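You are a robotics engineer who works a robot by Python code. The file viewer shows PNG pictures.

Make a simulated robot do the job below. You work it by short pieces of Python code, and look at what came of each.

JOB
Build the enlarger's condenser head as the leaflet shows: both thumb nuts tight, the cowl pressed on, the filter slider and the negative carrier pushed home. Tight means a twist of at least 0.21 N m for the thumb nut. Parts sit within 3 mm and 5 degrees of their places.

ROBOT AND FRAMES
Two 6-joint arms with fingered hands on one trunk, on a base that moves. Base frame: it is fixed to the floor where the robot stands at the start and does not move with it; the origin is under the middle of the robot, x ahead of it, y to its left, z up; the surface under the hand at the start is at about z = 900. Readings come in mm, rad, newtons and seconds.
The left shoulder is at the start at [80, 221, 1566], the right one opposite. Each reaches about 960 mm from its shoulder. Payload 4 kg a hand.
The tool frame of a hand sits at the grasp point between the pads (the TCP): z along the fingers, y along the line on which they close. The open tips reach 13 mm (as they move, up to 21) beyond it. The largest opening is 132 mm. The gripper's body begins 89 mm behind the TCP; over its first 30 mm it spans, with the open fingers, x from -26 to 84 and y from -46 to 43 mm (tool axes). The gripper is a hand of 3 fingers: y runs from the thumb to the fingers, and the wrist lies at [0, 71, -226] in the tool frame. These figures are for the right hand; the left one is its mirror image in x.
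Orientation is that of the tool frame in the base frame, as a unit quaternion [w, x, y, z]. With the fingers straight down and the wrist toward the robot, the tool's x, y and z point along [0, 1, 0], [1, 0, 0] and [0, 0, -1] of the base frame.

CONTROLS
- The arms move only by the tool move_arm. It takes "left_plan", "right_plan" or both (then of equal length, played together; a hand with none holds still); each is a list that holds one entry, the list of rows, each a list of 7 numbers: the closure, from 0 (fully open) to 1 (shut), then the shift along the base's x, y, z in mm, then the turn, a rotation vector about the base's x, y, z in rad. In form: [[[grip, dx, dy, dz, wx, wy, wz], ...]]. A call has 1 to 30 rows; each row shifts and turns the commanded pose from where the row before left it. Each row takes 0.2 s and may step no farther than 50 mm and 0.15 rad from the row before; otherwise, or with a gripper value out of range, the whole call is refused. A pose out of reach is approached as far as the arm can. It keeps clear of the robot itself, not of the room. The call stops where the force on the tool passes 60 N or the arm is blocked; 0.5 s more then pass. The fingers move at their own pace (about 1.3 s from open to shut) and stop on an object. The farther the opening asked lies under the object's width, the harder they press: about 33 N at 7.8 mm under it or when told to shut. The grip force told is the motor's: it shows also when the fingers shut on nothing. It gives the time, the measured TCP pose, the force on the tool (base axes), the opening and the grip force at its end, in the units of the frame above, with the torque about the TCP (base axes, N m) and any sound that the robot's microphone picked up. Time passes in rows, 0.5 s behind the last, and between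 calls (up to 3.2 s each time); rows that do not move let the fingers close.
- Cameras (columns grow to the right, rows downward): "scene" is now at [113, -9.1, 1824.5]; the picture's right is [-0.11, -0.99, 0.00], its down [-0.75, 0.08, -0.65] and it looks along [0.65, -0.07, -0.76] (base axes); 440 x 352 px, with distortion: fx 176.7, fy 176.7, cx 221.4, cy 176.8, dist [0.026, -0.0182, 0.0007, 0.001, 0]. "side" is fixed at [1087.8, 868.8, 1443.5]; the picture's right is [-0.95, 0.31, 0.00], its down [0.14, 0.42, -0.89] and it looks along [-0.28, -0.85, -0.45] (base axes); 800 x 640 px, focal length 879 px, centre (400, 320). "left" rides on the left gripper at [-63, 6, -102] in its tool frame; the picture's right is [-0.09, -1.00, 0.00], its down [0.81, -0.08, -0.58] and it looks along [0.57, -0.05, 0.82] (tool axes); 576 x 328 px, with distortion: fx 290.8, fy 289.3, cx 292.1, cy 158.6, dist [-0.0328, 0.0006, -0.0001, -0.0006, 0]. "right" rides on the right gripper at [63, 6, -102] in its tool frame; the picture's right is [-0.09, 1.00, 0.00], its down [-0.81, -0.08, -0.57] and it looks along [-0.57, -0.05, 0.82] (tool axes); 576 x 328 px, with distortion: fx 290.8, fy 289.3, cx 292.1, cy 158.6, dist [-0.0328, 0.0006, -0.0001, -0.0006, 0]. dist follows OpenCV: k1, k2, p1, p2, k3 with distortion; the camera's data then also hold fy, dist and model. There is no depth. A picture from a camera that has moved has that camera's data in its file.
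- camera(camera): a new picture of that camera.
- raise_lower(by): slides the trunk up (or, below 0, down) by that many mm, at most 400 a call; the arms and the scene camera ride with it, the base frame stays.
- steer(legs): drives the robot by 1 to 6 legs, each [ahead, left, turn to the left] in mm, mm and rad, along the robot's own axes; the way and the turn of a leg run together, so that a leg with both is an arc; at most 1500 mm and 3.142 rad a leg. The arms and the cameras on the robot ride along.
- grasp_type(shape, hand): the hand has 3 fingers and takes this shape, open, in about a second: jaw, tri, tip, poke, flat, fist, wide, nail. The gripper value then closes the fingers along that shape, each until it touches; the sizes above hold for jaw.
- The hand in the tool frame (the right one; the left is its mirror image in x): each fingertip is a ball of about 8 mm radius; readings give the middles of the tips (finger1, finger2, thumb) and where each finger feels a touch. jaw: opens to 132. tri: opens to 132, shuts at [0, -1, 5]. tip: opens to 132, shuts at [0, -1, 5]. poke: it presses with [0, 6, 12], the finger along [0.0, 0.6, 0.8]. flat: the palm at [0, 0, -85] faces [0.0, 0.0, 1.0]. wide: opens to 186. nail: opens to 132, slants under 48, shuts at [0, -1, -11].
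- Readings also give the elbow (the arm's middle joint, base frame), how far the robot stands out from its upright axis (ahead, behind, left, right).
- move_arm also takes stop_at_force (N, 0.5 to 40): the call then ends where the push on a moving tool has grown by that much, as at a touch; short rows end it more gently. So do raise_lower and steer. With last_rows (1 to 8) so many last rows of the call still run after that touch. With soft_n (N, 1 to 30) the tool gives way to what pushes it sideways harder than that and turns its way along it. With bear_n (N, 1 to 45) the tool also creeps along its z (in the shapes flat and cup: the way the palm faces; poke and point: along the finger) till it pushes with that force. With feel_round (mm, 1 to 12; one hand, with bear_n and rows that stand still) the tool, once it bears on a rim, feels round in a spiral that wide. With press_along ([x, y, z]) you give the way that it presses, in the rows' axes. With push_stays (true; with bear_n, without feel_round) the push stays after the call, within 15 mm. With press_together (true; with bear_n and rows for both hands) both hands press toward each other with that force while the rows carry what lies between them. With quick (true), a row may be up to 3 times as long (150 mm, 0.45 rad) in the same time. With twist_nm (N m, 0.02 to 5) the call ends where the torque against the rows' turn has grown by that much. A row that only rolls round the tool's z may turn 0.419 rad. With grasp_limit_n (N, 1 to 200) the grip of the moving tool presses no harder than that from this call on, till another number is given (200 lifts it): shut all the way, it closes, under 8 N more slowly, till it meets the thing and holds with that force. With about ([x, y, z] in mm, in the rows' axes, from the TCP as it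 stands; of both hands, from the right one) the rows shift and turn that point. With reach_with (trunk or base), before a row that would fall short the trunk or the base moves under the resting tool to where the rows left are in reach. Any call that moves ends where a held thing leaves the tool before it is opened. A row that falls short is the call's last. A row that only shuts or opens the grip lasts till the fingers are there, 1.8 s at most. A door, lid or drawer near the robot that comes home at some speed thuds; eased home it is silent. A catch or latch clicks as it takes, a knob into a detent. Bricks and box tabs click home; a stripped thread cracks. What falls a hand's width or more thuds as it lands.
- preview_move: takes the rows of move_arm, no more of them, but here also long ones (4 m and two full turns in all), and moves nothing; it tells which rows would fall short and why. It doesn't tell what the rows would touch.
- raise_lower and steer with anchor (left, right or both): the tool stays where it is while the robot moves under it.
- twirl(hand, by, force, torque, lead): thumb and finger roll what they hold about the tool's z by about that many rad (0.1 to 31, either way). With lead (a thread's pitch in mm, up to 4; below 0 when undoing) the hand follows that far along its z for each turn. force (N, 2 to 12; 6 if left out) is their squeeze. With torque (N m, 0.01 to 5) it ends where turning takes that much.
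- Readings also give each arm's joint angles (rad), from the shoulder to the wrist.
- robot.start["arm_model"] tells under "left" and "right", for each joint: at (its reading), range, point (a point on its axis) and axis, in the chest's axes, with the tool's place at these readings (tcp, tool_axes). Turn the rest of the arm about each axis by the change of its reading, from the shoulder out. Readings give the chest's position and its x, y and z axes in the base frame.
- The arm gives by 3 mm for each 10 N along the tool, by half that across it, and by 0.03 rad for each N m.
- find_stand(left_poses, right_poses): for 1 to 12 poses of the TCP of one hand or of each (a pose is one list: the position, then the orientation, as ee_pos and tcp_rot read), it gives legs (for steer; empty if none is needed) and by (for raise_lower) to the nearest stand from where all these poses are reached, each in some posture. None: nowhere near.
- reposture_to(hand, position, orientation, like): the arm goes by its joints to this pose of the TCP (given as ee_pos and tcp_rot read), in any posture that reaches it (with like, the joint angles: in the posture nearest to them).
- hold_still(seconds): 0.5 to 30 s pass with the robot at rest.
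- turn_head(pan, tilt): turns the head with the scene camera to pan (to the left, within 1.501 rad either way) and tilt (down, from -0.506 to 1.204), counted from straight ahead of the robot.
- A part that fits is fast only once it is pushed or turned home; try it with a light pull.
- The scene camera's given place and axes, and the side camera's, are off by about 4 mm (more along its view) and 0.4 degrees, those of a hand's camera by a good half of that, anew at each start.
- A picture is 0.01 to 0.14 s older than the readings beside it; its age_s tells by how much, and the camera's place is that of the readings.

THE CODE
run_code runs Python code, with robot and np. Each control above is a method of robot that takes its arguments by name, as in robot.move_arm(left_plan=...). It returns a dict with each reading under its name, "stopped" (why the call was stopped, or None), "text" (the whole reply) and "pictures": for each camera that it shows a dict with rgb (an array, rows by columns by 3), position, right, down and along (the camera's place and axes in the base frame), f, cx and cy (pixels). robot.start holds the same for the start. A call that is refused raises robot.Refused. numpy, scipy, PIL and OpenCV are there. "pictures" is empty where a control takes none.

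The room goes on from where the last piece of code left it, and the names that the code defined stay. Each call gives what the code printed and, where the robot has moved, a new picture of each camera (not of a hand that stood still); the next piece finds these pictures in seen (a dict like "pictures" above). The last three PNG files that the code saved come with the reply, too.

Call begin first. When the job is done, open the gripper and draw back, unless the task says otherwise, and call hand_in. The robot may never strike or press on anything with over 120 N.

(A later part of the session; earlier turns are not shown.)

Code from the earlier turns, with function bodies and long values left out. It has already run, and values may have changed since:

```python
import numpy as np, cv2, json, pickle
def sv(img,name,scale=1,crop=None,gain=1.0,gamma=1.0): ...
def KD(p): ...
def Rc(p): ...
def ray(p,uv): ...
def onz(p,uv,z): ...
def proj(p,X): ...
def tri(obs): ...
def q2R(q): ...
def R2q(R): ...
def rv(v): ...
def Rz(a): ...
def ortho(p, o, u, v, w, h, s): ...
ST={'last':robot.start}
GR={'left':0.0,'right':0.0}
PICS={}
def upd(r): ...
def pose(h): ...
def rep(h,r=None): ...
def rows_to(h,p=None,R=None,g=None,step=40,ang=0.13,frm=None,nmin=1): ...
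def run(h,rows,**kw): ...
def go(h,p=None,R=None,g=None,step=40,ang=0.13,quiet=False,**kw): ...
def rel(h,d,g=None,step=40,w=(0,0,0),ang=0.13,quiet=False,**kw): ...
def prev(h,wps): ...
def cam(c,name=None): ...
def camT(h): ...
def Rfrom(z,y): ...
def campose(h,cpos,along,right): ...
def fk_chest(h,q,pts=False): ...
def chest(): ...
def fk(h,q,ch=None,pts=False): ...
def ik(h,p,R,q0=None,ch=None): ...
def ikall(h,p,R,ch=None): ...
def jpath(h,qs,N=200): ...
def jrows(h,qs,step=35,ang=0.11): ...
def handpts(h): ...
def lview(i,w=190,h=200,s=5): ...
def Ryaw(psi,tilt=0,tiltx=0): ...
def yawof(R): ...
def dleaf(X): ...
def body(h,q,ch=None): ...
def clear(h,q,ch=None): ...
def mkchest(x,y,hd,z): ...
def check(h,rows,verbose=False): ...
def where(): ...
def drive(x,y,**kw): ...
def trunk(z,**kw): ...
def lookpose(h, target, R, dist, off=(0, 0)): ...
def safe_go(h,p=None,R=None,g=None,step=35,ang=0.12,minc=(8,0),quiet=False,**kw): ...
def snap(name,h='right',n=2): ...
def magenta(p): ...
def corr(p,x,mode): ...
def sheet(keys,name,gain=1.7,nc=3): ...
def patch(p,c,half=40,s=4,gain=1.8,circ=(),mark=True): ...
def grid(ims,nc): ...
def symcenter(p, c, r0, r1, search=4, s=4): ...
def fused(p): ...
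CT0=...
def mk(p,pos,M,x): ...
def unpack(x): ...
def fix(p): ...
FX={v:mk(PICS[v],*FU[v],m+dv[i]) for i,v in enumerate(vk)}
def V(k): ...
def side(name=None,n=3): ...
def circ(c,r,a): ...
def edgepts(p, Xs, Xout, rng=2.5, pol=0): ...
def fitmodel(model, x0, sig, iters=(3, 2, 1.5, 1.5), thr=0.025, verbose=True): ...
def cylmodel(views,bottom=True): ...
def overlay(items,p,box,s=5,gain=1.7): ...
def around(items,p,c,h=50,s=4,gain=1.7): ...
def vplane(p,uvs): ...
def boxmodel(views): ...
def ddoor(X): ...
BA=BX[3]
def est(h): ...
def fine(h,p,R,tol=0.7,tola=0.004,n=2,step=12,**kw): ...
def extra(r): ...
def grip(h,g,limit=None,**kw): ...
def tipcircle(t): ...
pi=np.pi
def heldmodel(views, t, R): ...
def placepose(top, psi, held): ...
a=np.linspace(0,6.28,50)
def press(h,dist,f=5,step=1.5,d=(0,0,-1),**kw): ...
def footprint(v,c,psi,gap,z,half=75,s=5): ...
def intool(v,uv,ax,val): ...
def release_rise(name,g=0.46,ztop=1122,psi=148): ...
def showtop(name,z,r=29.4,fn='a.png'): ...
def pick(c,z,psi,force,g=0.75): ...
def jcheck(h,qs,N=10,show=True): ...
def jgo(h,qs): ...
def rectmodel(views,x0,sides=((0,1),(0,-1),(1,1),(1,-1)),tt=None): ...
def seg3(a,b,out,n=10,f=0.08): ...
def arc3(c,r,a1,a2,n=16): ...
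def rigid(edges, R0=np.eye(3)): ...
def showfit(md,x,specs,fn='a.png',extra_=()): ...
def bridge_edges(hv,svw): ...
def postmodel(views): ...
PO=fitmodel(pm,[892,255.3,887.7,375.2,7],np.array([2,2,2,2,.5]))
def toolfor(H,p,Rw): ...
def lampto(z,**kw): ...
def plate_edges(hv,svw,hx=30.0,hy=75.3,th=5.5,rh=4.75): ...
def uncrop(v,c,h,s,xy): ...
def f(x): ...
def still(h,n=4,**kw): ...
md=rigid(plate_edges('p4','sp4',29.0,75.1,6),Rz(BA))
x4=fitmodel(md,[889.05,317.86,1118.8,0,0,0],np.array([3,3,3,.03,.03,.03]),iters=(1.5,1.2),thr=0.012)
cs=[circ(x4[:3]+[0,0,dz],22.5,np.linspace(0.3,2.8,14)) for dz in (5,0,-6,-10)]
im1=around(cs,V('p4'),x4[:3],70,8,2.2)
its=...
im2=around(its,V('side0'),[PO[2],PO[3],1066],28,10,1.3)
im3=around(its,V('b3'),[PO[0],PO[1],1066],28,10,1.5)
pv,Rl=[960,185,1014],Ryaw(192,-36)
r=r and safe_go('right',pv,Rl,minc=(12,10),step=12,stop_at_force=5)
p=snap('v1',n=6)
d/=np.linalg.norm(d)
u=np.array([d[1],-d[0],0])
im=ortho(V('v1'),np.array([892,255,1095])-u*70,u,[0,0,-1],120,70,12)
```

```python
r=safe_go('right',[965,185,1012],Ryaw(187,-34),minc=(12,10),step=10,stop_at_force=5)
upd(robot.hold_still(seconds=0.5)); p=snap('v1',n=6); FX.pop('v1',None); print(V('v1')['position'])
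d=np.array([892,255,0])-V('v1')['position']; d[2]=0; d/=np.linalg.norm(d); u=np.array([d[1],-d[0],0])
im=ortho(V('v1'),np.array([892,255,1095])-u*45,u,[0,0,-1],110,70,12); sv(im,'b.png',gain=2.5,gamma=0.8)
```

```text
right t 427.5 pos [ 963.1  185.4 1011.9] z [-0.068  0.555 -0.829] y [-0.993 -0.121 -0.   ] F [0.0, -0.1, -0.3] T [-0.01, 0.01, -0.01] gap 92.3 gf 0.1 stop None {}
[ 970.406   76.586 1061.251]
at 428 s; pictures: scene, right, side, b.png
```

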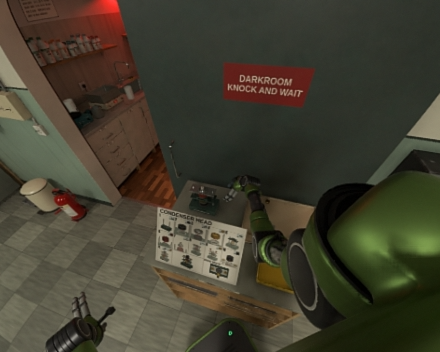

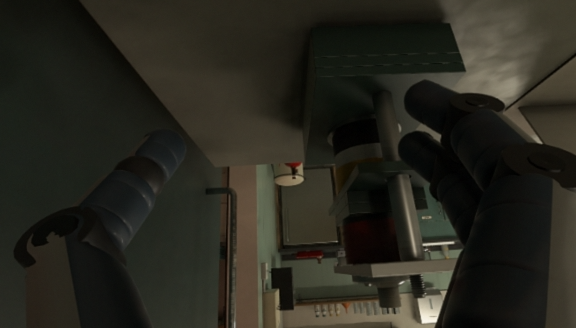

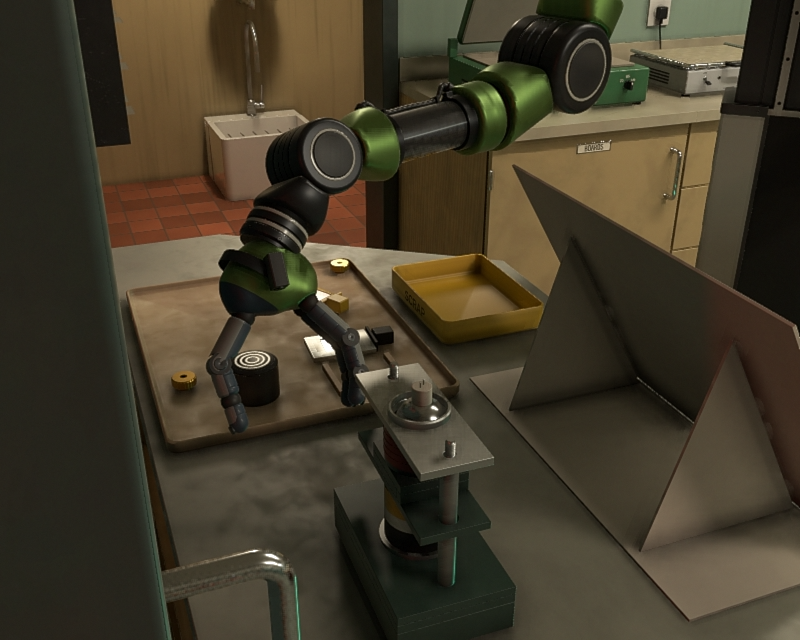

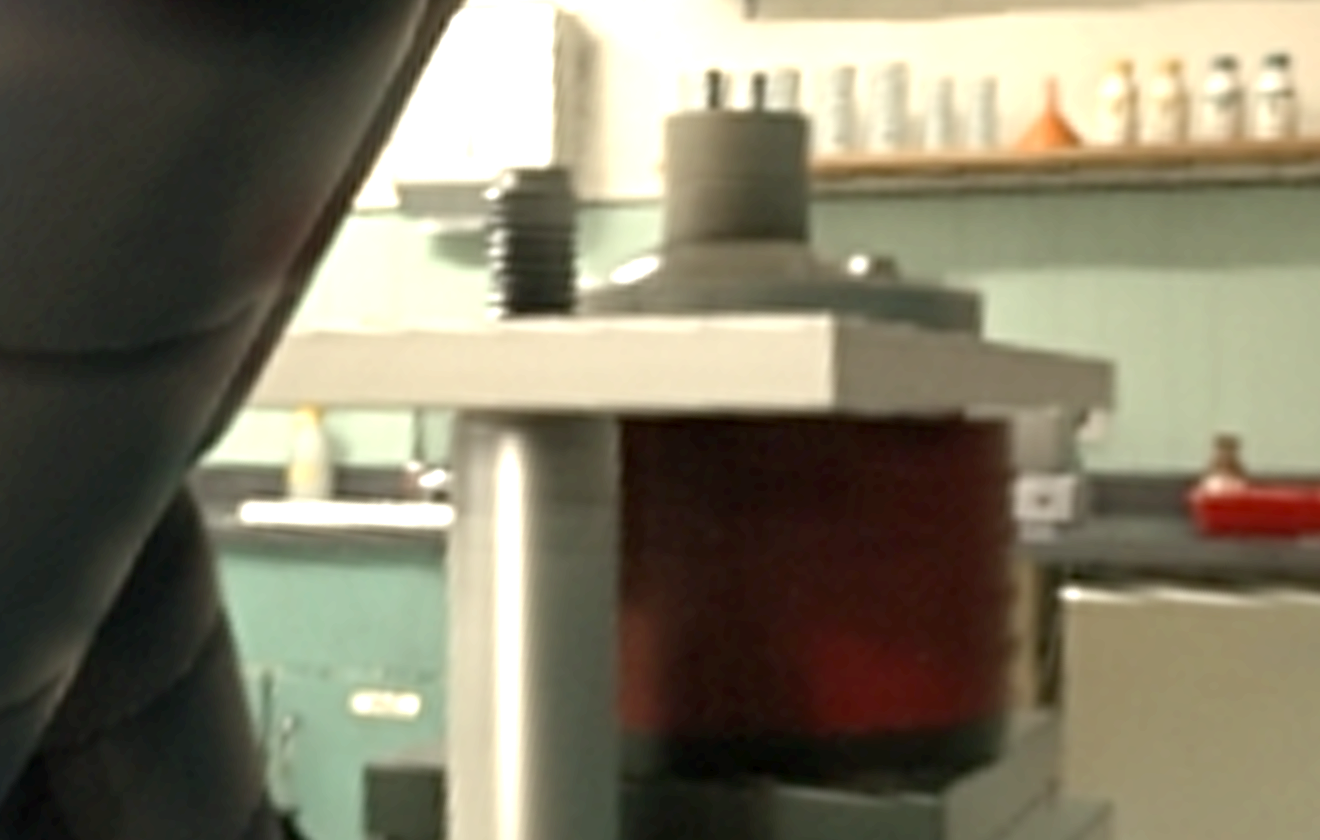

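```python
safe_go('right',[965,150,1070],Ryaw(175,-20),minc=(12,10))
safe_go('right',[1000,0,1070],Ryaw(130),minc=(12,10))
safe_go('right',[1040,-61,1030],Ryaw(110))
trunk(1520)
r=upd(robot.grasp_type(shape='tip',hand='right')); GR['right']=0; print(extra(r))
r=run('right',[[0.66,0,0,0,0,0,0]]*2); print(extra(r))
fine('right',[1050.3,-61.5,955],Ryaw(110))
snap('n0',n=4); side('sn0',5)
its=[circ([1050.3,-61.5,920.6],14,a[::2]),circ([1050.3,-61.5,920.6],4,a[::4]),circ([1050.3,-61.5,910.6],14,a[::2])]
sv(np.hstack([around(its,V('n0'),[1050.3,-61.5,915],50,8),around(its,V('sn0'),[1050.3,-61.5,915],25,16)]),'a.png')
sv(np.hstack([around([],V('h0'),[1050.3,-61.5,915],50,8),around([],V('v0'),[892,255,1072],25,16,2)]),'b.png')
```

```text
right t 429.2 pos [ 967.1  150.  1070.6] z [ 0.029  0.344 -0.938] y [-0.996  0.087  0.001] F [0.1, -0.3, 0.0] T [-0.01, 0.01, -0.02] gap 92.3 gf 0.0 stop None {}
right t 431.4 pos [ 996.7    0.8 1071. ] z [-0.004 -0.001 -1.   ] y [-0.645  0.765  0.001] F [0.5, 0.6, -0.2] T [-0.01, -0.02, 0.01] gap 92.3 gf 0.0 stop None {}
right t 432.8 pos [1039.9  -60.9 1028.2] z [ 0.001  0.006 -1.   ] y [-0.344  0.939  0.006] F [-0.4, 0.1, 0.4] T [0.0, -0.02, -0.01] gap 92.3 gf 0.2 stop None {}
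trunk None [204.5, -58.1, 1522.0] [-773.0, 67.0]
['right_ft_force: [-0.5, -0.3, 0.0]', 'right_ft_torque: [0.02, -0.01, -0.01]', 'right_finger_gap: 131.2', 'right_grasp_force: 0.1', 'right_fingertips: [[12.3, 74.2, 5.8], [-12.3, 73.6, 5.3], [-0.1, -75.1, 3.5]]']
['right_ft_force: [0.0, 0.7, 0.6]', 'right_mean force: [0.13, -0.02, -0.21]', 'right_ft_torque: [0.02, -0.03, -0.02]', 'right_finger_gap: 44.4', 'right_grasp_force: 0.1', 'right_fingertips: [[11.7, 31.3, 4.7], [-12.3, 29.2, 5.6], [-0.2, -31.3, 4.2]]']
fine [1049.846  -60.506  953.274] err [-0.454  0.994 -1.726] ang mrad [-0.948  1.12   4.076] F [-0.2, 0.2, -0.3]
at 439 s; pictures: scene, right, left, side, a.png, b.png
```

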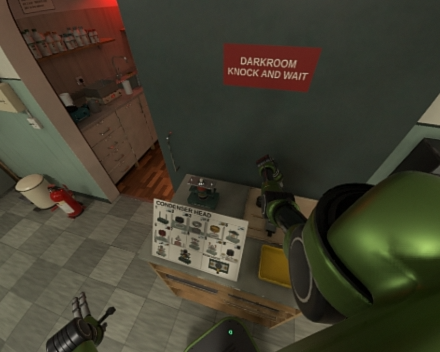

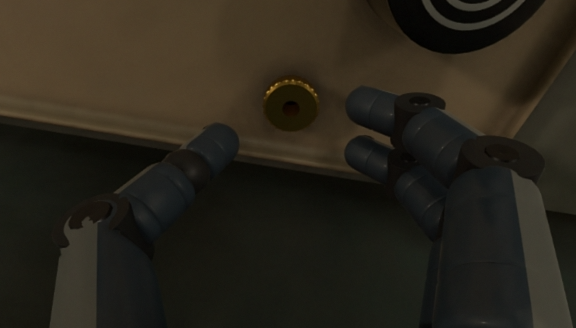

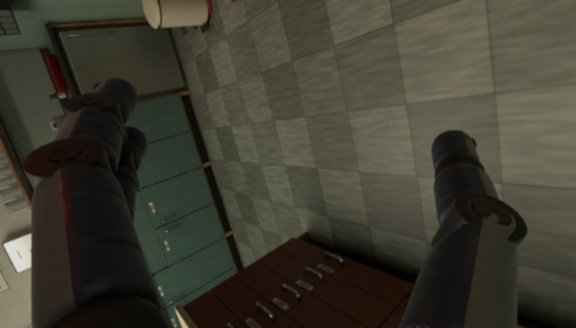

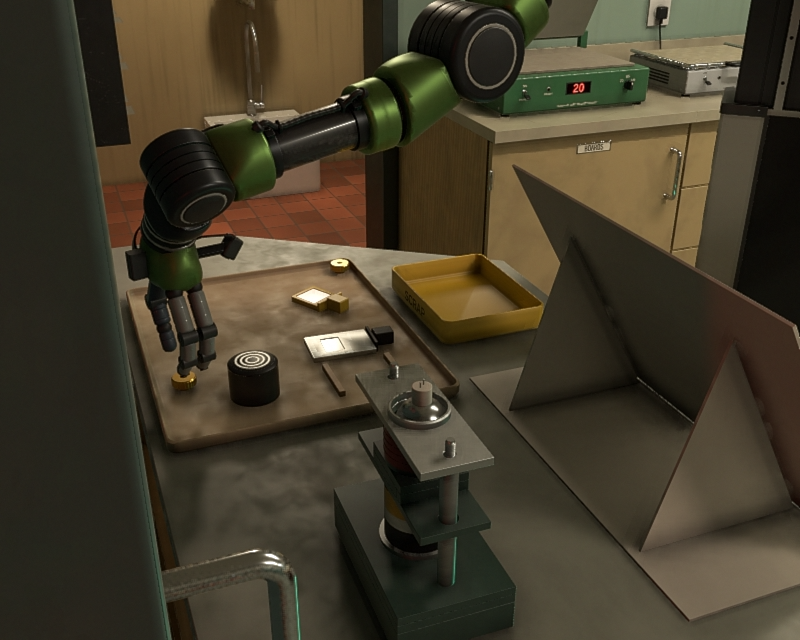

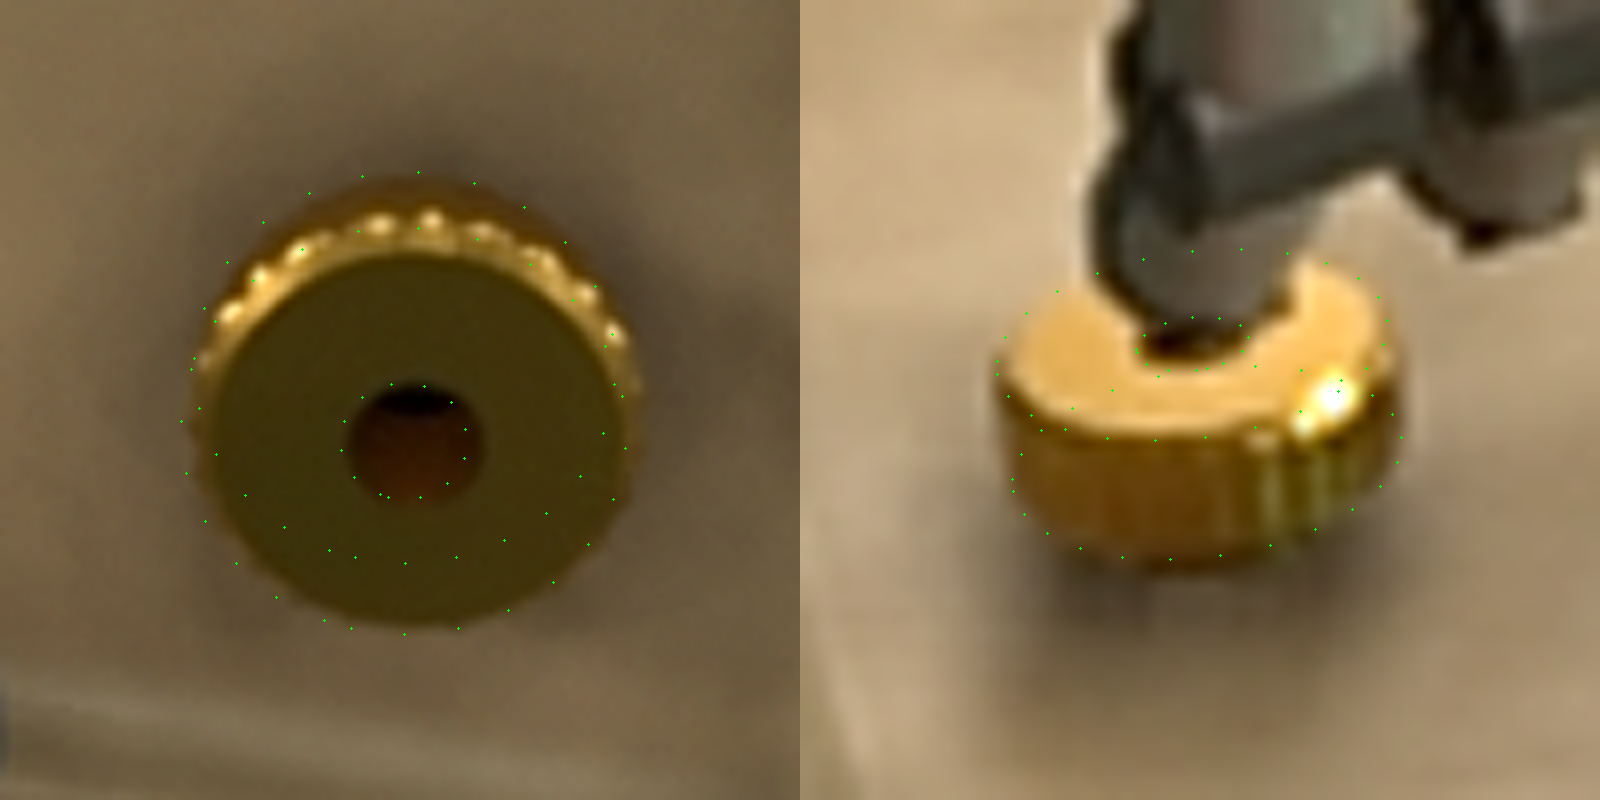

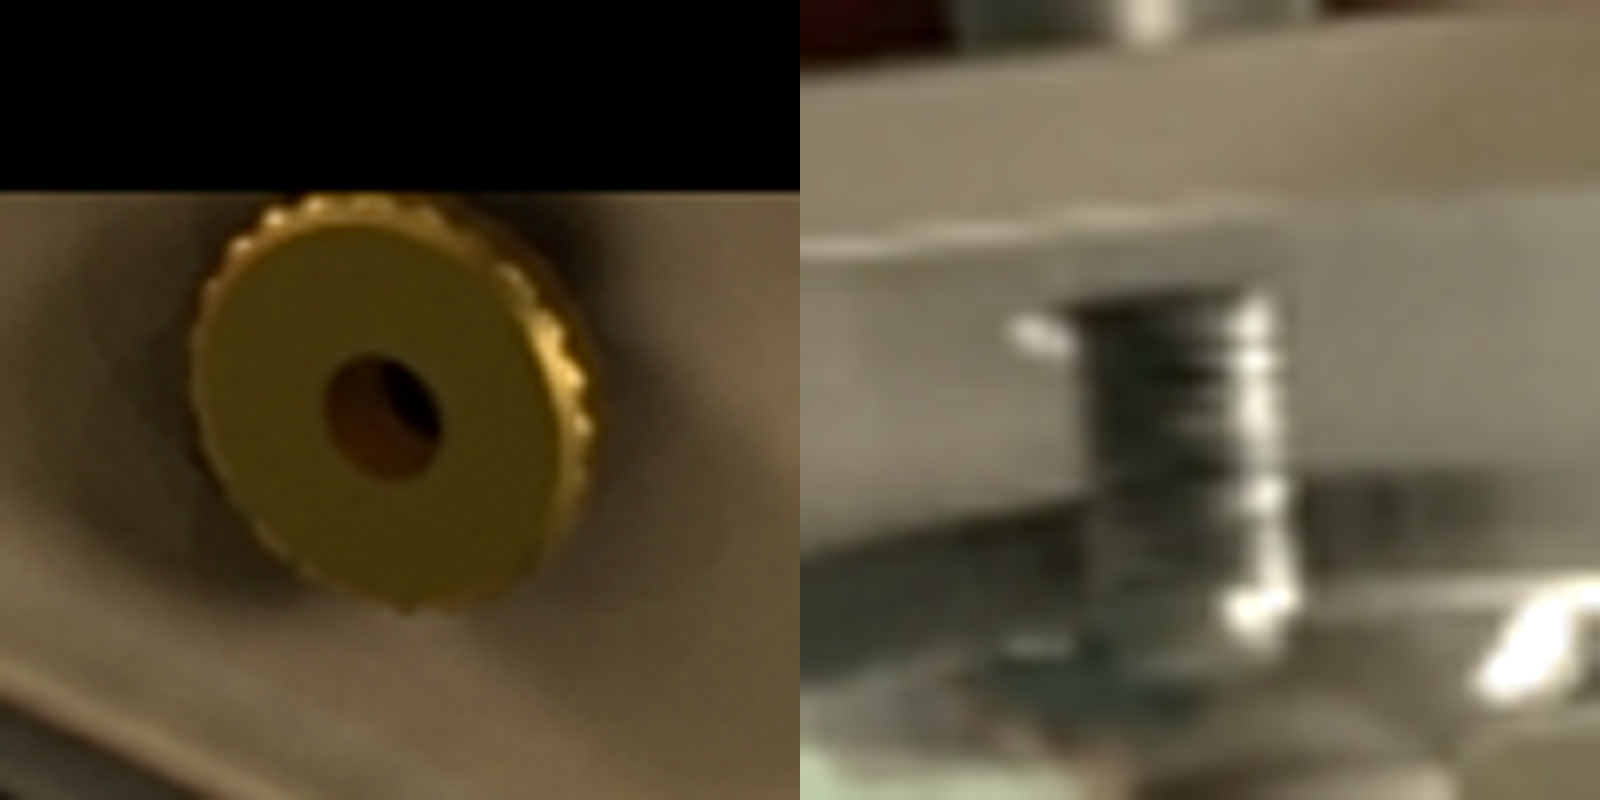

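```python
R=Ryaw(110); c=np.array([1050.4,-61.0,0])-R@[0,1.8,0]
print(check('right',rows_to('right',[c[0],c[1],922],R)))
fine('right',[c[0],c[1],935],R,step=5,n=1,stop_at_force=3)
r=fine('right',[c[0],c[1],922],R,step=2,tol=0.9,tola=0.008,stop_at_force=3); print(extra(ST['last']))
if not (r and r['stopped']):
    r=run('right',[[1.0,0,0,0,0,0,0]]*4,grasp_limit_n=10); print(extra(r)); print(tipcircle(r['right_fingertips']))
    snap('n1')
    r=run('right',[[1.0,0,0,3,0,0,0]]*3+[[1.0,-2,0,10,0,0,0]]*5,stop_at_force=8); print(extra(r))
    trunk(1585)
    ok=safe_go('right',[980,80,1125],Ryaw(150),step=25)
    ok=ok and safe_go('right',np.array([891.8,255,1115])-Ryaw(190)@[0,1.8,0],Ryaw(190),step=20)
    r=upd(robot.hold_still(seconds=0.5)); print(extra(r))
    snap('n2',n=4); side('sn2',4); t,R=est('right')
    sv(np.hstack([around([],V('n1'),PICS['n1']['tcp'][0],50,6,2.2),around([],V('n2'),t,50,6,2.2),around([],V('sn2'),t-[0,0,15],50,6,1.6)]),'a.png')
```

```text
([128, 32, np.float64(0.18), np.float64(2.3)], array([ 0.655,  0.925,  0.   ,  0.212, -0.768, -1.162, -1.361]))
fine [1049.945  -62.731  935.1  ] err [-1.07 -0.04  0.1 ] ang mrad [-1.75   1.529  4.72 ] F [0.5, -0.3, 0.3]
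fine [1050.207  -63.356  920.881] err [-0.808 -0.664 -1.119] ang mrad [-0.106 -3.265 -5.092] F [-0.8, 0.5, 0.0]
['right_ft_force: [-0.8, 0.5, 0.0]', 'right_ft_torque: [0.0, -0.02, 0.0]', 'right_finger_gap: 44.6', 'right_grasp_force: 0.0', 'right_fingertips: [[11.7, 31.3, 4.7], [-12.3, 29.2, 5.6], [-0.2, -31.3, 4.2]]']
['right_ft_force: [-0.1, 0.1, 0.0]', 'right_mean force: [-0.06, 0.12, 0.11]', 'right_ft_torque: [-0.03, 0.01, -0.02]', 'right_finger_gap: 21.2', 'right_grasp_force: 10.0', 'right_fingertips: [[11.2, 18.1, 4.4], [-12.1, 19.0, 5.2], [-0.7, -18.7, 3.1]]', 'right_touch: [[7.8, 12.8, 5.3], [-8.3, 13.0, 4.8], [1.3, -10.7, 3.9]]']
(array([-1.099,  1.753]), np.float64(12.456899962291502))
['right_ft_force: [-0.3, 0.4, -0.8]', 'right_ft_torque: [0.03, 0.03, 0.0]', 'right_finger_gap: 21.2', 'right_grasp_force: 9.9', 'right_fingertips: [[11.2, 18.1, 4.4], [-12.1, 19.0, 5.2], [-0.7, -18.7, 3.1]]', 'right_touch: [[8.1, 13.3, 5.5], [-8.3, 12.9, 4.8], [1.2, -11.6, 4.1]]']
trunk None [204.3, -58.2, 1587.8] [-840.0, 0.0]
right t 452.2 pos [ 979.2   80.3 1121.4] z [-0.001 -0.003 -1.   ] y [-0.87   0.494 -0.001] F [-0.2, -0.3, -0.4] T [-0.01, -0.01, 0.01] gap 21.4 gf 9.8 stop None {'right_touch': [[8.3, 12.2, 5.2], [-8.5, 12.3, 5.1], [1.2, -11.8, 3.7]]}
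right t 455.5 pos [ 893.1  254.9 1118.3] z [-0.003  0.005 -1.   ] y [-0.985 -0.173  0.002] F [0.7, 0.7, -1.1] T [0.0, -0.03, 0.01] gap 21.4 gf 9.9 stop None {'right_touch': [[7.9, 13.5, 5.3], [-8.8, 13.5, 5.2], [1.3, -11.7, 4.6]]}
['right_ft_force: [0.5, 0.8, -0.3]', 'right_mean force: [-0.04, 0.12, 0.01]', 'right_ft_torque: [-0.03, 0.02, -0.01]', 'right_finger_gap: 20.3', 'right_grasp_force: 10.4', 'right_fingertips: [[11.9, 17.6, 5.1], [-11.7, 17.7, 5.0], [-0.1, -19.1, 3.9]]', 'right_touch: [[7.7, 12.6, 4.3], [-9.2, 12.0, 5.0], [0.9, -12.5, 3.7]]']
at 456 s; pictures: scene, right, left, side, a.png
```

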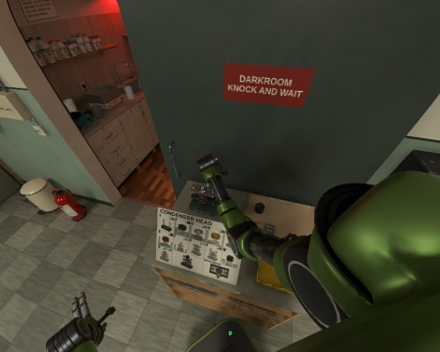

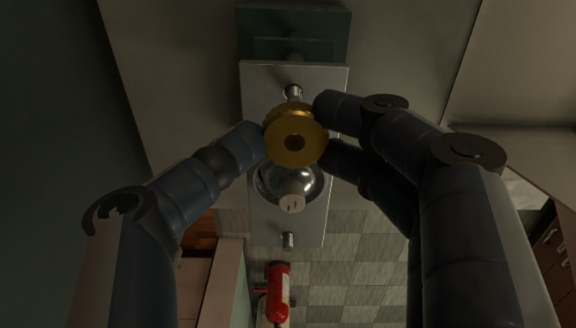

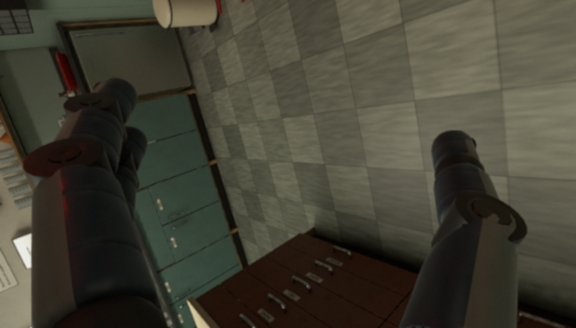

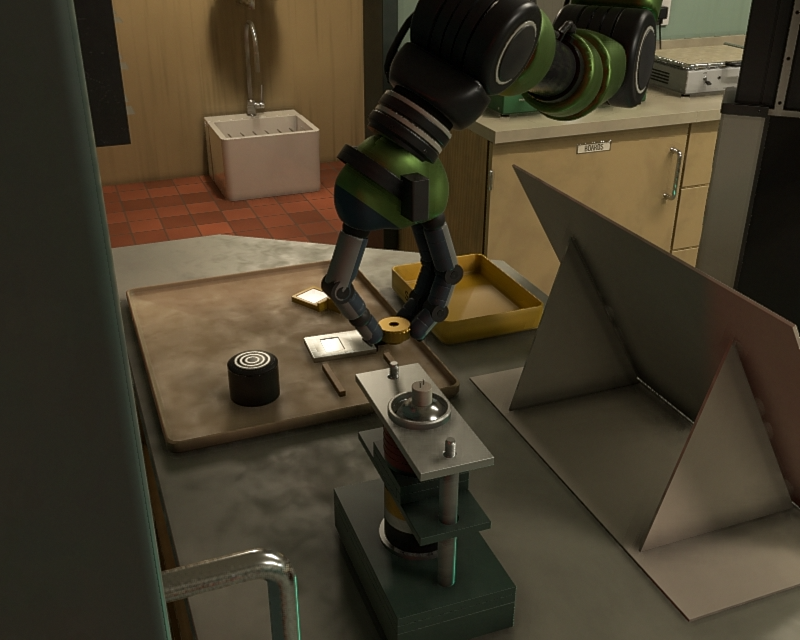

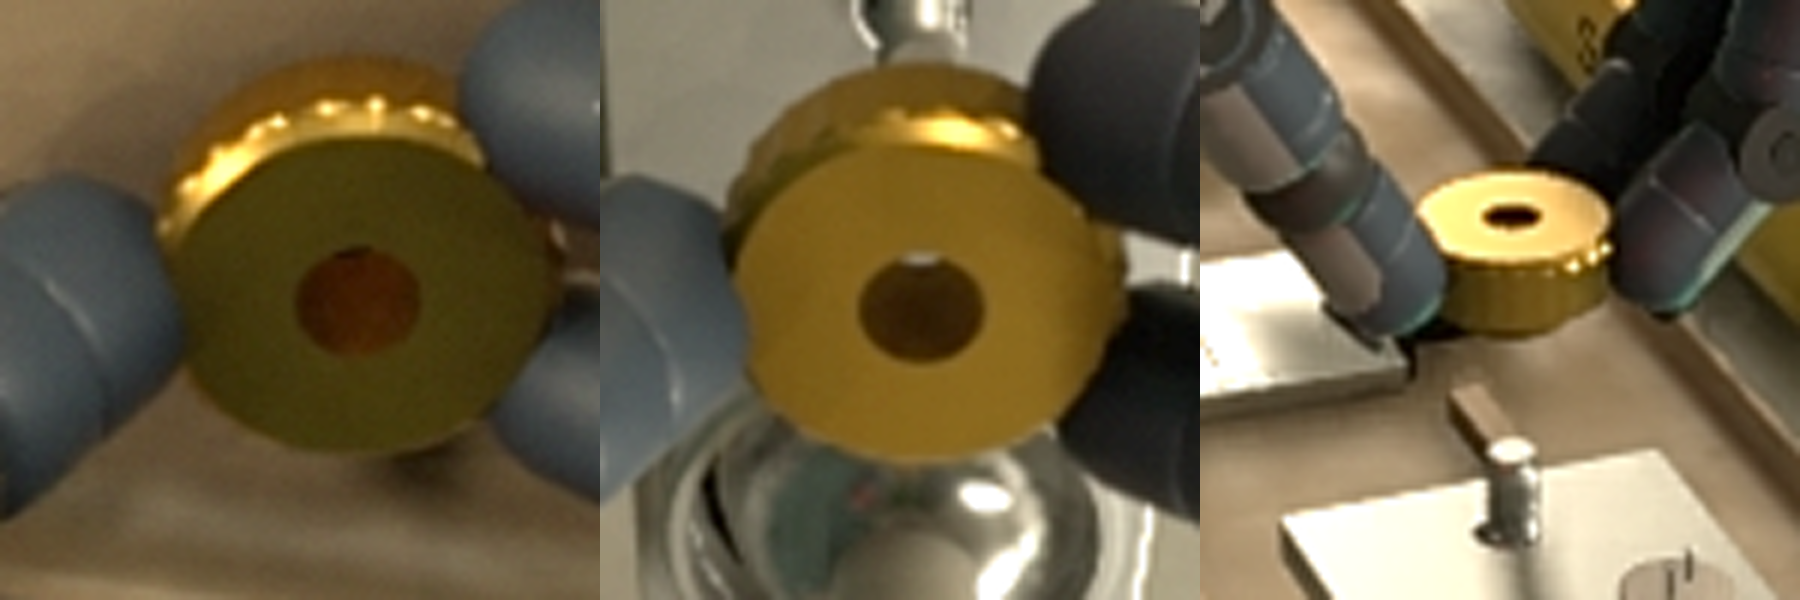

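```python
def camang(v,c):
    d=np.array(V(v)['position'])-c; return np.arctan2(d[1],d[0])
def nutfit(hv,sv_,c0,show=True,fn='a.png',stud=None):
    c0=np.array(c0,float); ah=camang(hv,c0); as_=camang(sv_,c0)
    E=[(hv,arc3([0,0,0],4.35,0,6.1,20),1),(hv,arc3([0,0,0],13.1,ah+pi-0.9,ah+pi+0.9,12),0),(hv,arc3([0,0,-10.5],14,ah-0.7,ah+0.5,10),0),
       (sv_,arc3([0,0,0],4.35,0,6.1,16),1),(sv_,arc3([0,0,0],13.1,as_-1,as_+1,10),-1),(sv_,arc3([0,0,0],13.1,as_+pi-1,as_+pi+1,10),0)]
    md=rigid(E); x=fitmodel(md,list(c0)+[0,0,0],np.array([3,3,3,.05,.05,.001]),iters=(4,2.5,1.5,1.2),thr=0.012)
    if show: showfit(md,x,[(hv,c0-[0,0,8],66,6,2.2),(sv_,c0-[0,0,18],44,9,1.6)],fn,extra_=[circ([stud[0],stud[1],1078.5],3,a[::3]),circ([stud[0],stud[1],1067],4,a[::3])] if stud is not None else ())
    return x
SR=np.array([891.8,255.1]); SL=np.array([887.2,375.2])
x=nutfit('n2','sn2',t+R@[-0.5,1.3,0.5],stud=SR); print(R.T@(x[:3]-t),R[:,2])
```

```text
[ 891.845  256.829 1116.607   -0.005    0.016   -0.   ] n 72 of 78 med 0.185
[-1.687  1.125  1.554] [-0.004  0.005 -1.   ]
at 456 s; pictures: a.png
```

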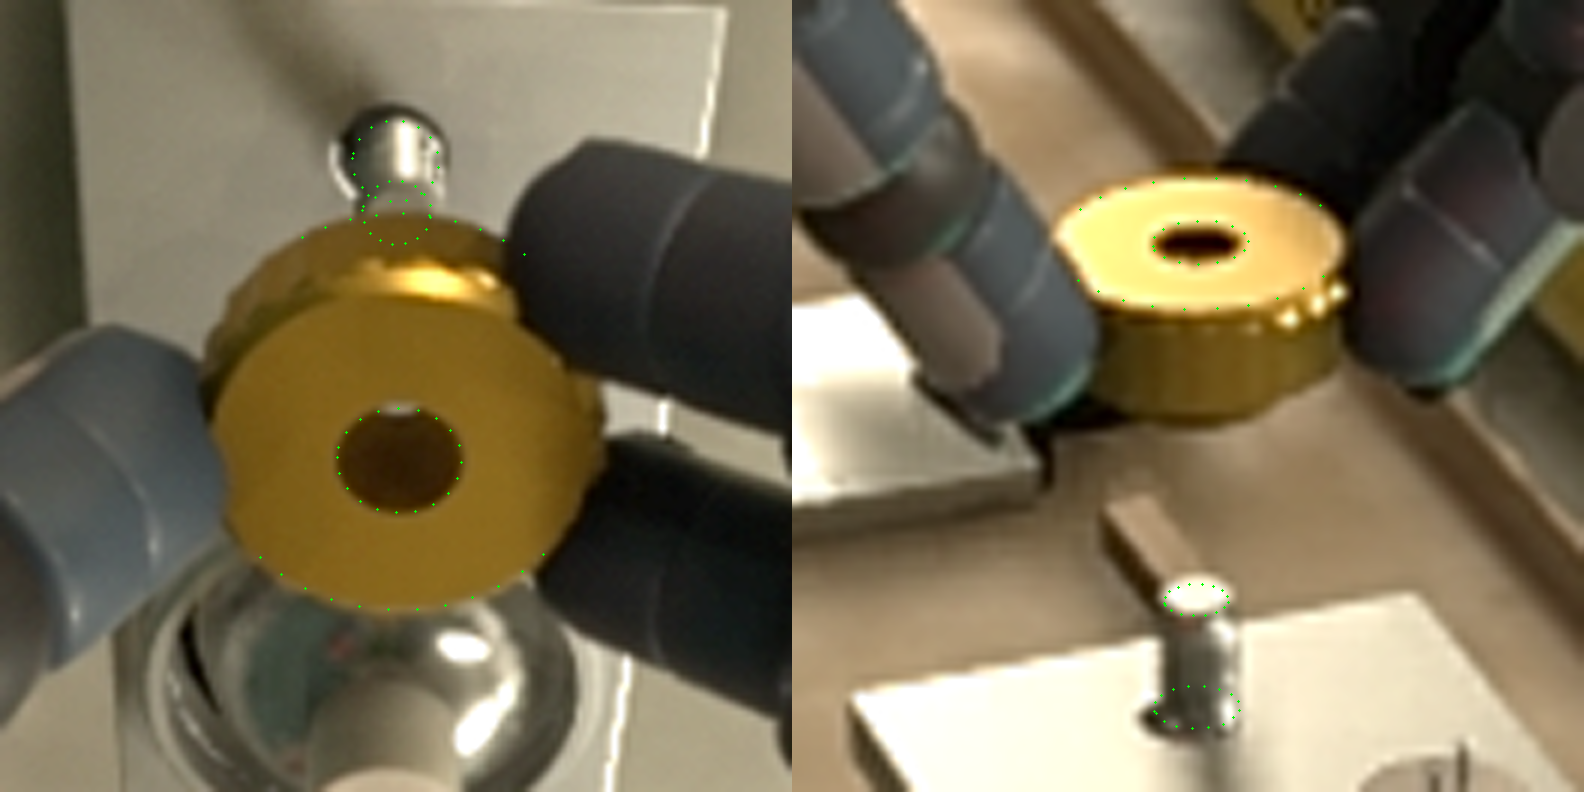

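```python
Hn=R.T@(x[:3]-t); SR=np.array([891.6,255.1])
Rn=Ryaw(190)
fine('right',np.array([SR[0],SR[1],1099])-Rn@Hn,Rn,step=4,stop_at_force=3,tol=0.8)
snap('n3',n=3); side('sn3',3); t,R=est('right')
x=nutfit('n3','sn3',t+R@Hn,stud=SR); print(R.T@(x[:3]-t))
```

```text
fine [ 892.942  254.849 1101.32 ] err [-0.059  1.215  0.766] ang mrad [-0.966 -4.241 -1.211] F [0.8, -0.6, -0.4]
[ 891.52   256.303 1099.813   -0.01     0.011   -0.   ] n 75 of 78 med 0.21
[-1.68   1.156  1.5  ]
at 458 s; pictures: scene, right, side, a.png
```

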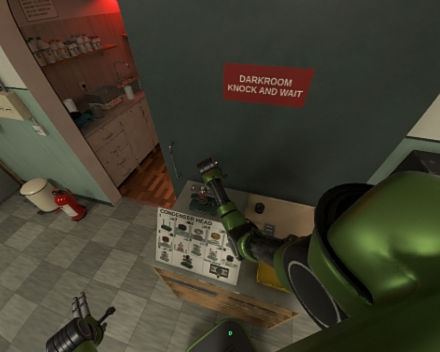

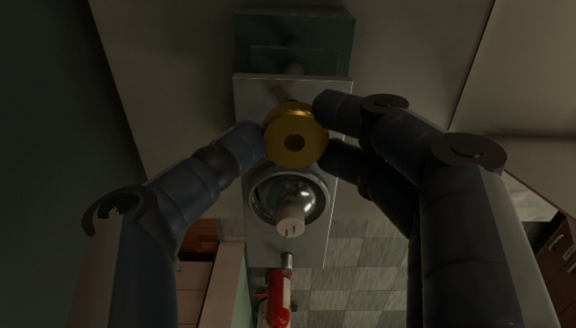

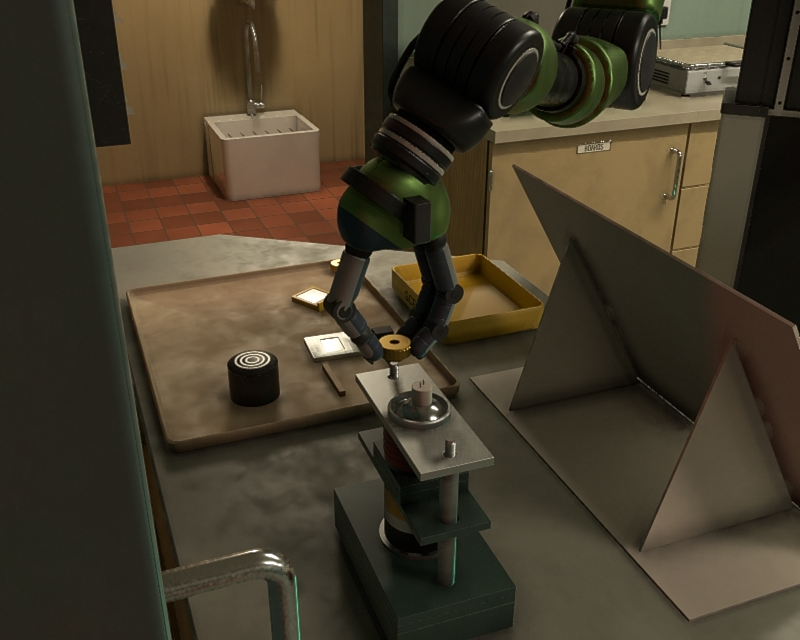

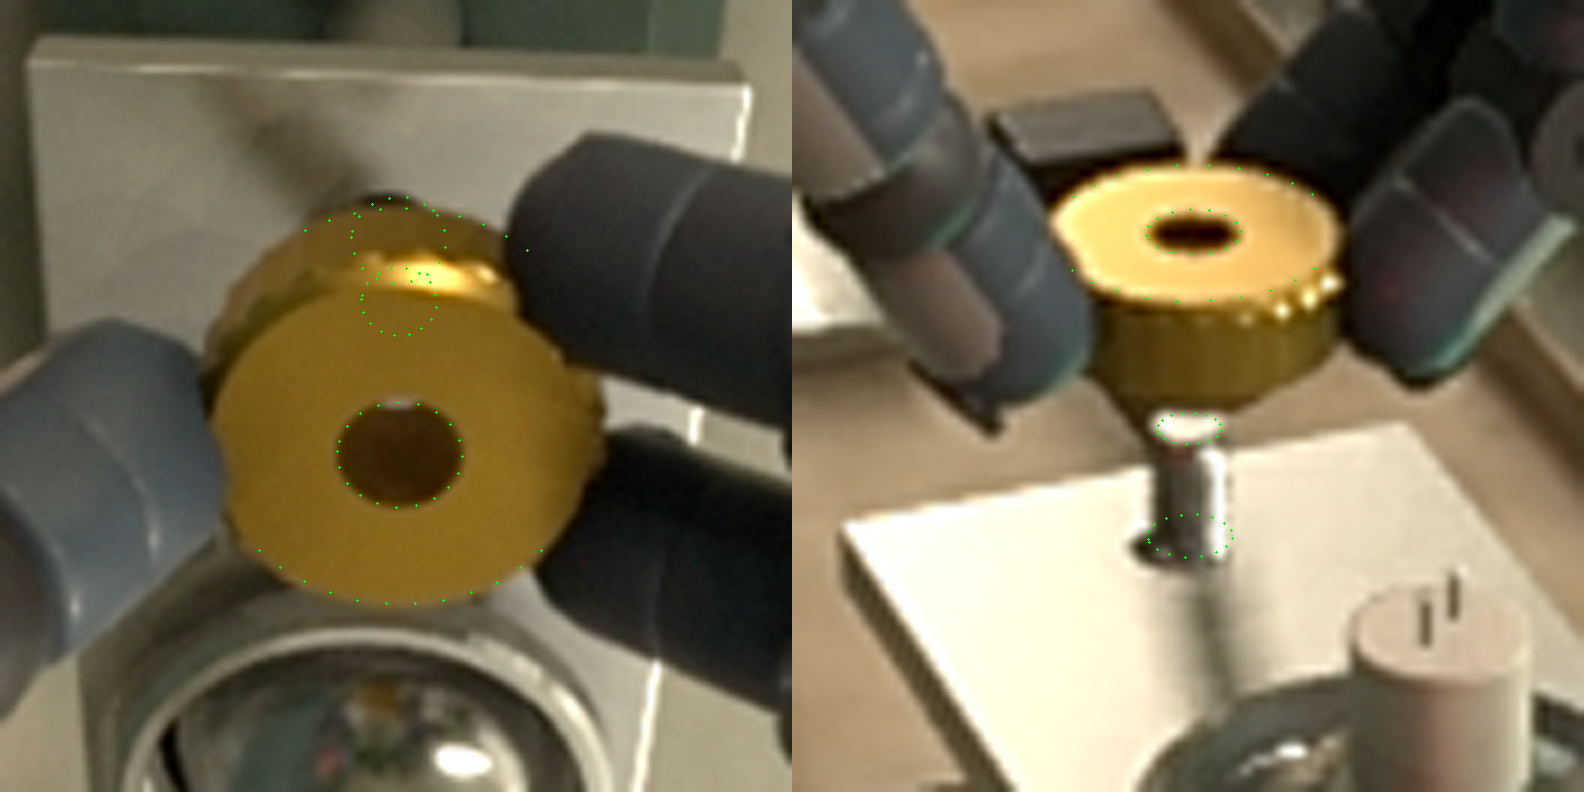

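```python
import inspect
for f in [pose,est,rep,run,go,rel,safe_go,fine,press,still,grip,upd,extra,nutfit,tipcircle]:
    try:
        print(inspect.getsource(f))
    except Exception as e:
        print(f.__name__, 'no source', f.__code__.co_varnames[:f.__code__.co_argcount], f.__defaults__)
print(pose('right'))
print(est('right'))
print(SR,SL,Hn,GR)
```

```text
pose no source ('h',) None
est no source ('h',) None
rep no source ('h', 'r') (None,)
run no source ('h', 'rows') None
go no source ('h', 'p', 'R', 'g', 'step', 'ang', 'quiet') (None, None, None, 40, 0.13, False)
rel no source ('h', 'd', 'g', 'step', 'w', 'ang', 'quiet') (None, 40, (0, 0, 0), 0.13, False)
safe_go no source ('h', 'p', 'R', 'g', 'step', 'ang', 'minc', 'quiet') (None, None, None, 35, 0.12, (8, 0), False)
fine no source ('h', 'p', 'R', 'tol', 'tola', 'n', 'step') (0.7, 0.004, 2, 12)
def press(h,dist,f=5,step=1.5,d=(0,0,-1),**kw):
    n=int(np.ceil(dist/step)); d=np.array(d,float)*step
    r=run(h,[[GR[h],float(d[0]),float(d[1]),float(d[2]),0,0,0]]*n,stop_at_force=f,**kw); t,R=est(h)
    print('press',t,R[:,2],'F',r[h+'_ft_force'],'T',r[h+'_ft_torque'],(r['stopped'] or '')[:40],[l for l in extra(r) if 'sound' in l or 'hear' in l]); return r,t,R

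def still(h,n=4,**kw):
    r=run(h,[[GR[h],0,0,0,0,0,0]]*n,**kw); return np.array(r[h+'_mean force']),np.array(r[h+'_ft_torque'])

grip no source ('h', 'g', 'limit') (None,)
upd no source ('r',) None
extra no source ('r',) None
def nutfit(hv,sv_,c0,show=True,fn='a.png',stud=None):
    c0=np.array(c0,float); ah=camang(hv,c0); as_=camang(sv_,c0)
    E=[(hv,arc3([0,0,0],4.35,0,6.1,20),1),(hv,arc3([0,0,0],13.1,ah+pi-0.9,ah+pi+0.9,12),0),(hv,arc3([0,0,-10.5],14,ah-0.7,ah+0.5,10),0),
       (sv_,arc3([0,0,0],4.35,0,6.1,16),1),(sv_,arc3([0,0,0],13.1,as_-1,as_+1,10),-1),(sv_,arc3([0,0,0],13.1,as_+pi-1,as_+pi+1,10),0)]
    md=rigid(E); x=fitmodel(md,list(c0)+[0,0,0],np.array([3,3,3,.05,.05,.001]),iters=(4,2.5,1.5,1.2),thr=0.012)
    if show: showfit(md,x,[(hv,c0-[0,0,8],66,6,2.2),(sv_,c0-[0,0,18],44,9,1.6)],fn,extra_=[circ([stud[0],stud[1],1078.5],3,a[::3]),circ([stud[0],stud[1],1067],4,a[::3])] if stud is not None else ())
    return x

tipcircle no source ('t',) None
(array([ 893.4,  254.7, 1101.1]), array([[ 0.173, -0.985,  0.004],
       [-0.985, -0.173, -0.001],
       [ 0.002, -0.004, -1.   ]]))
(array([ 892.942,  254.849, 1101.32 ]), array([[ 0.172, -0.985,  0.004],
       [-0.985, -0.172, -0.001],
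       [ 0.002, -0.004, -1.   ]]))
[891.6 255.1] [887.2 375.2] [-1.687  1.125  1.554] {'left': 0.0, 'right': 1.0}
at 458 s; pictures: none, as the robot has not moved
```

```python
h='right'
t,R=est(h)
r=rel(h,[0.1,-1.1,-2.5],step=1.5)
print(est(h))
snap('na5',3); side('na5s',3)
t,R=est(h)
x=nutfit(V('na5'),V('na5s'),t+R@Hn,stud=SR)
print(x, t+R@Hn)
```

```text
right t 458.9 pos [ 892.8  254.4 1098. ] z [ 0.004 -0.001 -1.   ] y [-0.985 -0.17  -0.004] F [-0.5, -0.4, -0.6] T [0.0, 0.03, -0.01] gap 20.4 gf 10.0 stop None {'right_touch': [[7.5, 11.9, 4.8], [-9.0, 11.9, 4.6], [0.7, -11.6, 3.9]]}
(array([ 893.092,  253.84 , 1098.118]), array([[ 0.171, -0.985,  0.005],
       [-0.985, -0.171, -0.003],
       [ 0.003, -0.004, -1.   ]]))
Traceback (most recent call last):
  File "code88", line 6, in <module>
    snap('na5',3); side('na5s',3)
    ~~~~^^^^^^^^^
Refused: no such camera
at 459 s; pictures: scene, side
```

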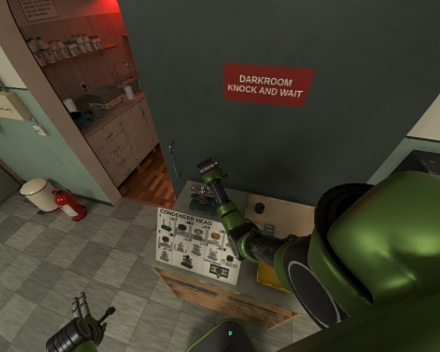

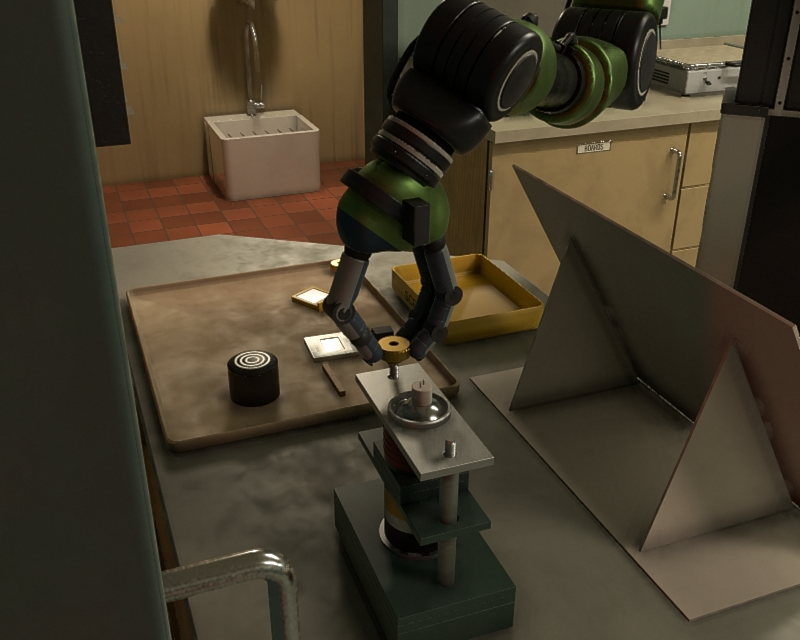

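```python
snap('na5',n=3); side('na5s',3)
t,R=est(h)
x=nutfit(V('na5'),V('na5s'),t+R@Hn,stud=SR)
print(x, t+R@Hn)
```

```text
Traceback (most recent call last):
  File "code90", line 4, in <module>
    x=nutfit(V('na5'),V('na5s'),t+R@Hn,stud=SR)
  File "code85", line 5, in nutfit
    c0=np.array(c0,float); ah=camang(hv,c0); as_=camang(sv_,c0)
                              ~~~~~~^^^^^^^
  File "code85", line 3, in camang
    d=np.array(V(v)['position'])-c; return np.arctan2(d[1],d[0])
               ~^^^
  File "code25", line 10, in V
    if k not in FX: FX[k]=fix(PICS[k])
       ^^^^^^^^^^^
TypeError: unhashable type: 'dict'
at 459 s; pictures: none, as the robot has not moved
```

```python
x=nutfit('na5','na5s',t+R@Hn,stud=SR)
print(x, t+R@Hn)
```

```text
[ 891.754  254.782 1097.557   -0.014    0.005   -0.   ] n 77 of 78 med 0.225
[ 891.754  254.782 1097.557   -0.014    0.005   -0.   ] [ 891.703  255.306 1096.554]
at 459 s; pictures: a.png
```

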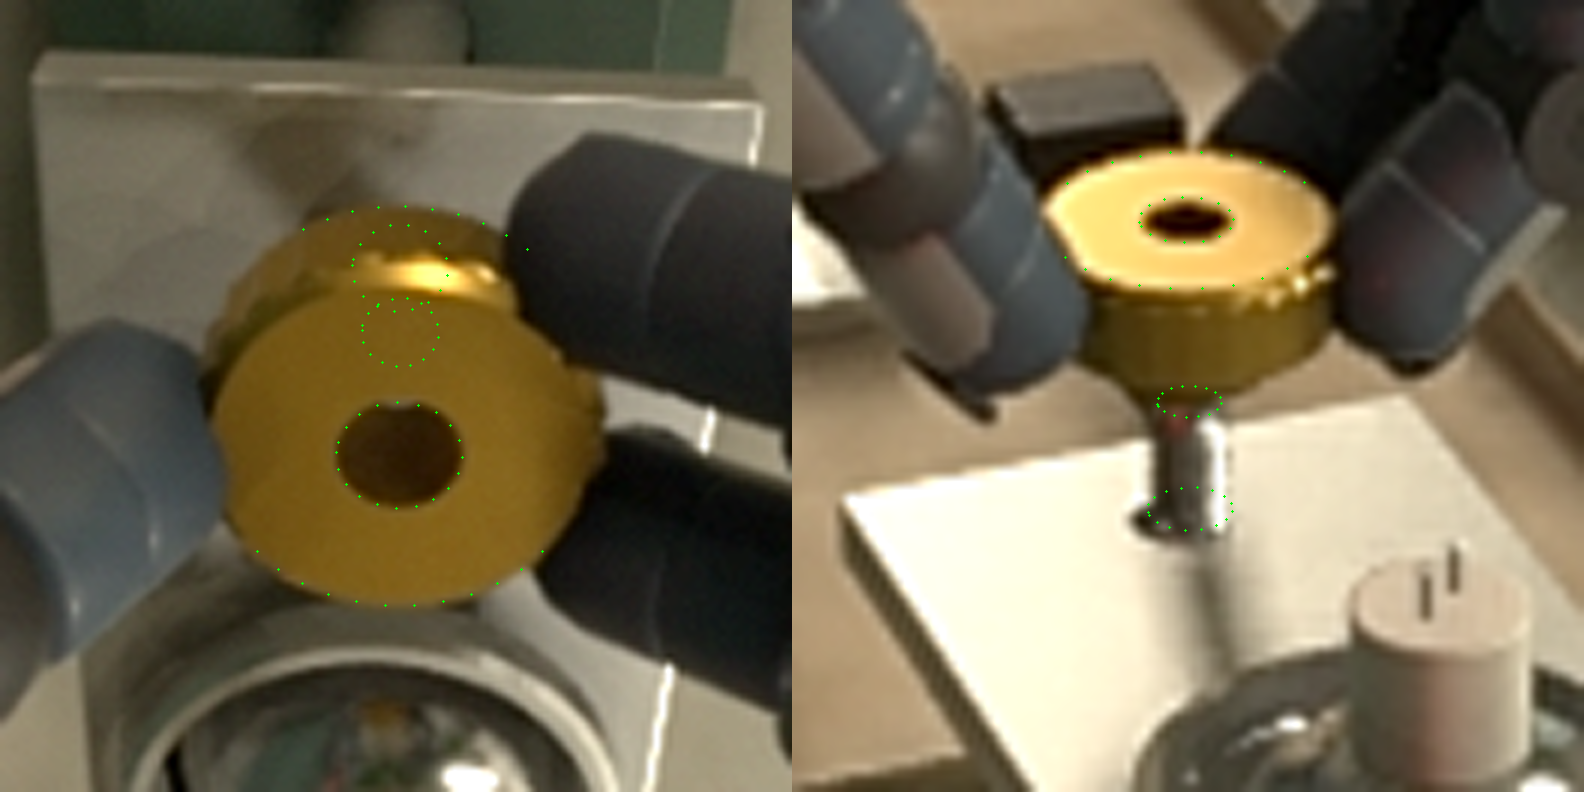

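```python
r,t,R=press(h,10,f=3,step=1.0)
print(still(h))
snap('na6',n=3); side('na6s',3)
t,R=est(h)
x=nutfit('na6','na6s',t+R@Hn,stud=SR)
print(x, t+R@Hn)
```

```text
press [ 892.885  254.142 1087.668] [ 0.003 -0.003 -1.   ] F [-0.3, 0.3, -0.8] T [0.0, 0.02, -0.01]  []
(array([-1.  ,  1.29, -1.  ]), array([0.02, 0.03, 0.04]))
[ 891.251  255.533 1086.177    0.002   -0.001   -0.   ] n 76 of 78 med 0.19
[ 891.251  255.533 1086.177    0.002   -0.001   -0.   ] [ 891.585  255.516 1086.218]
at 462 s; pictures: scene, right, side, a.png
```

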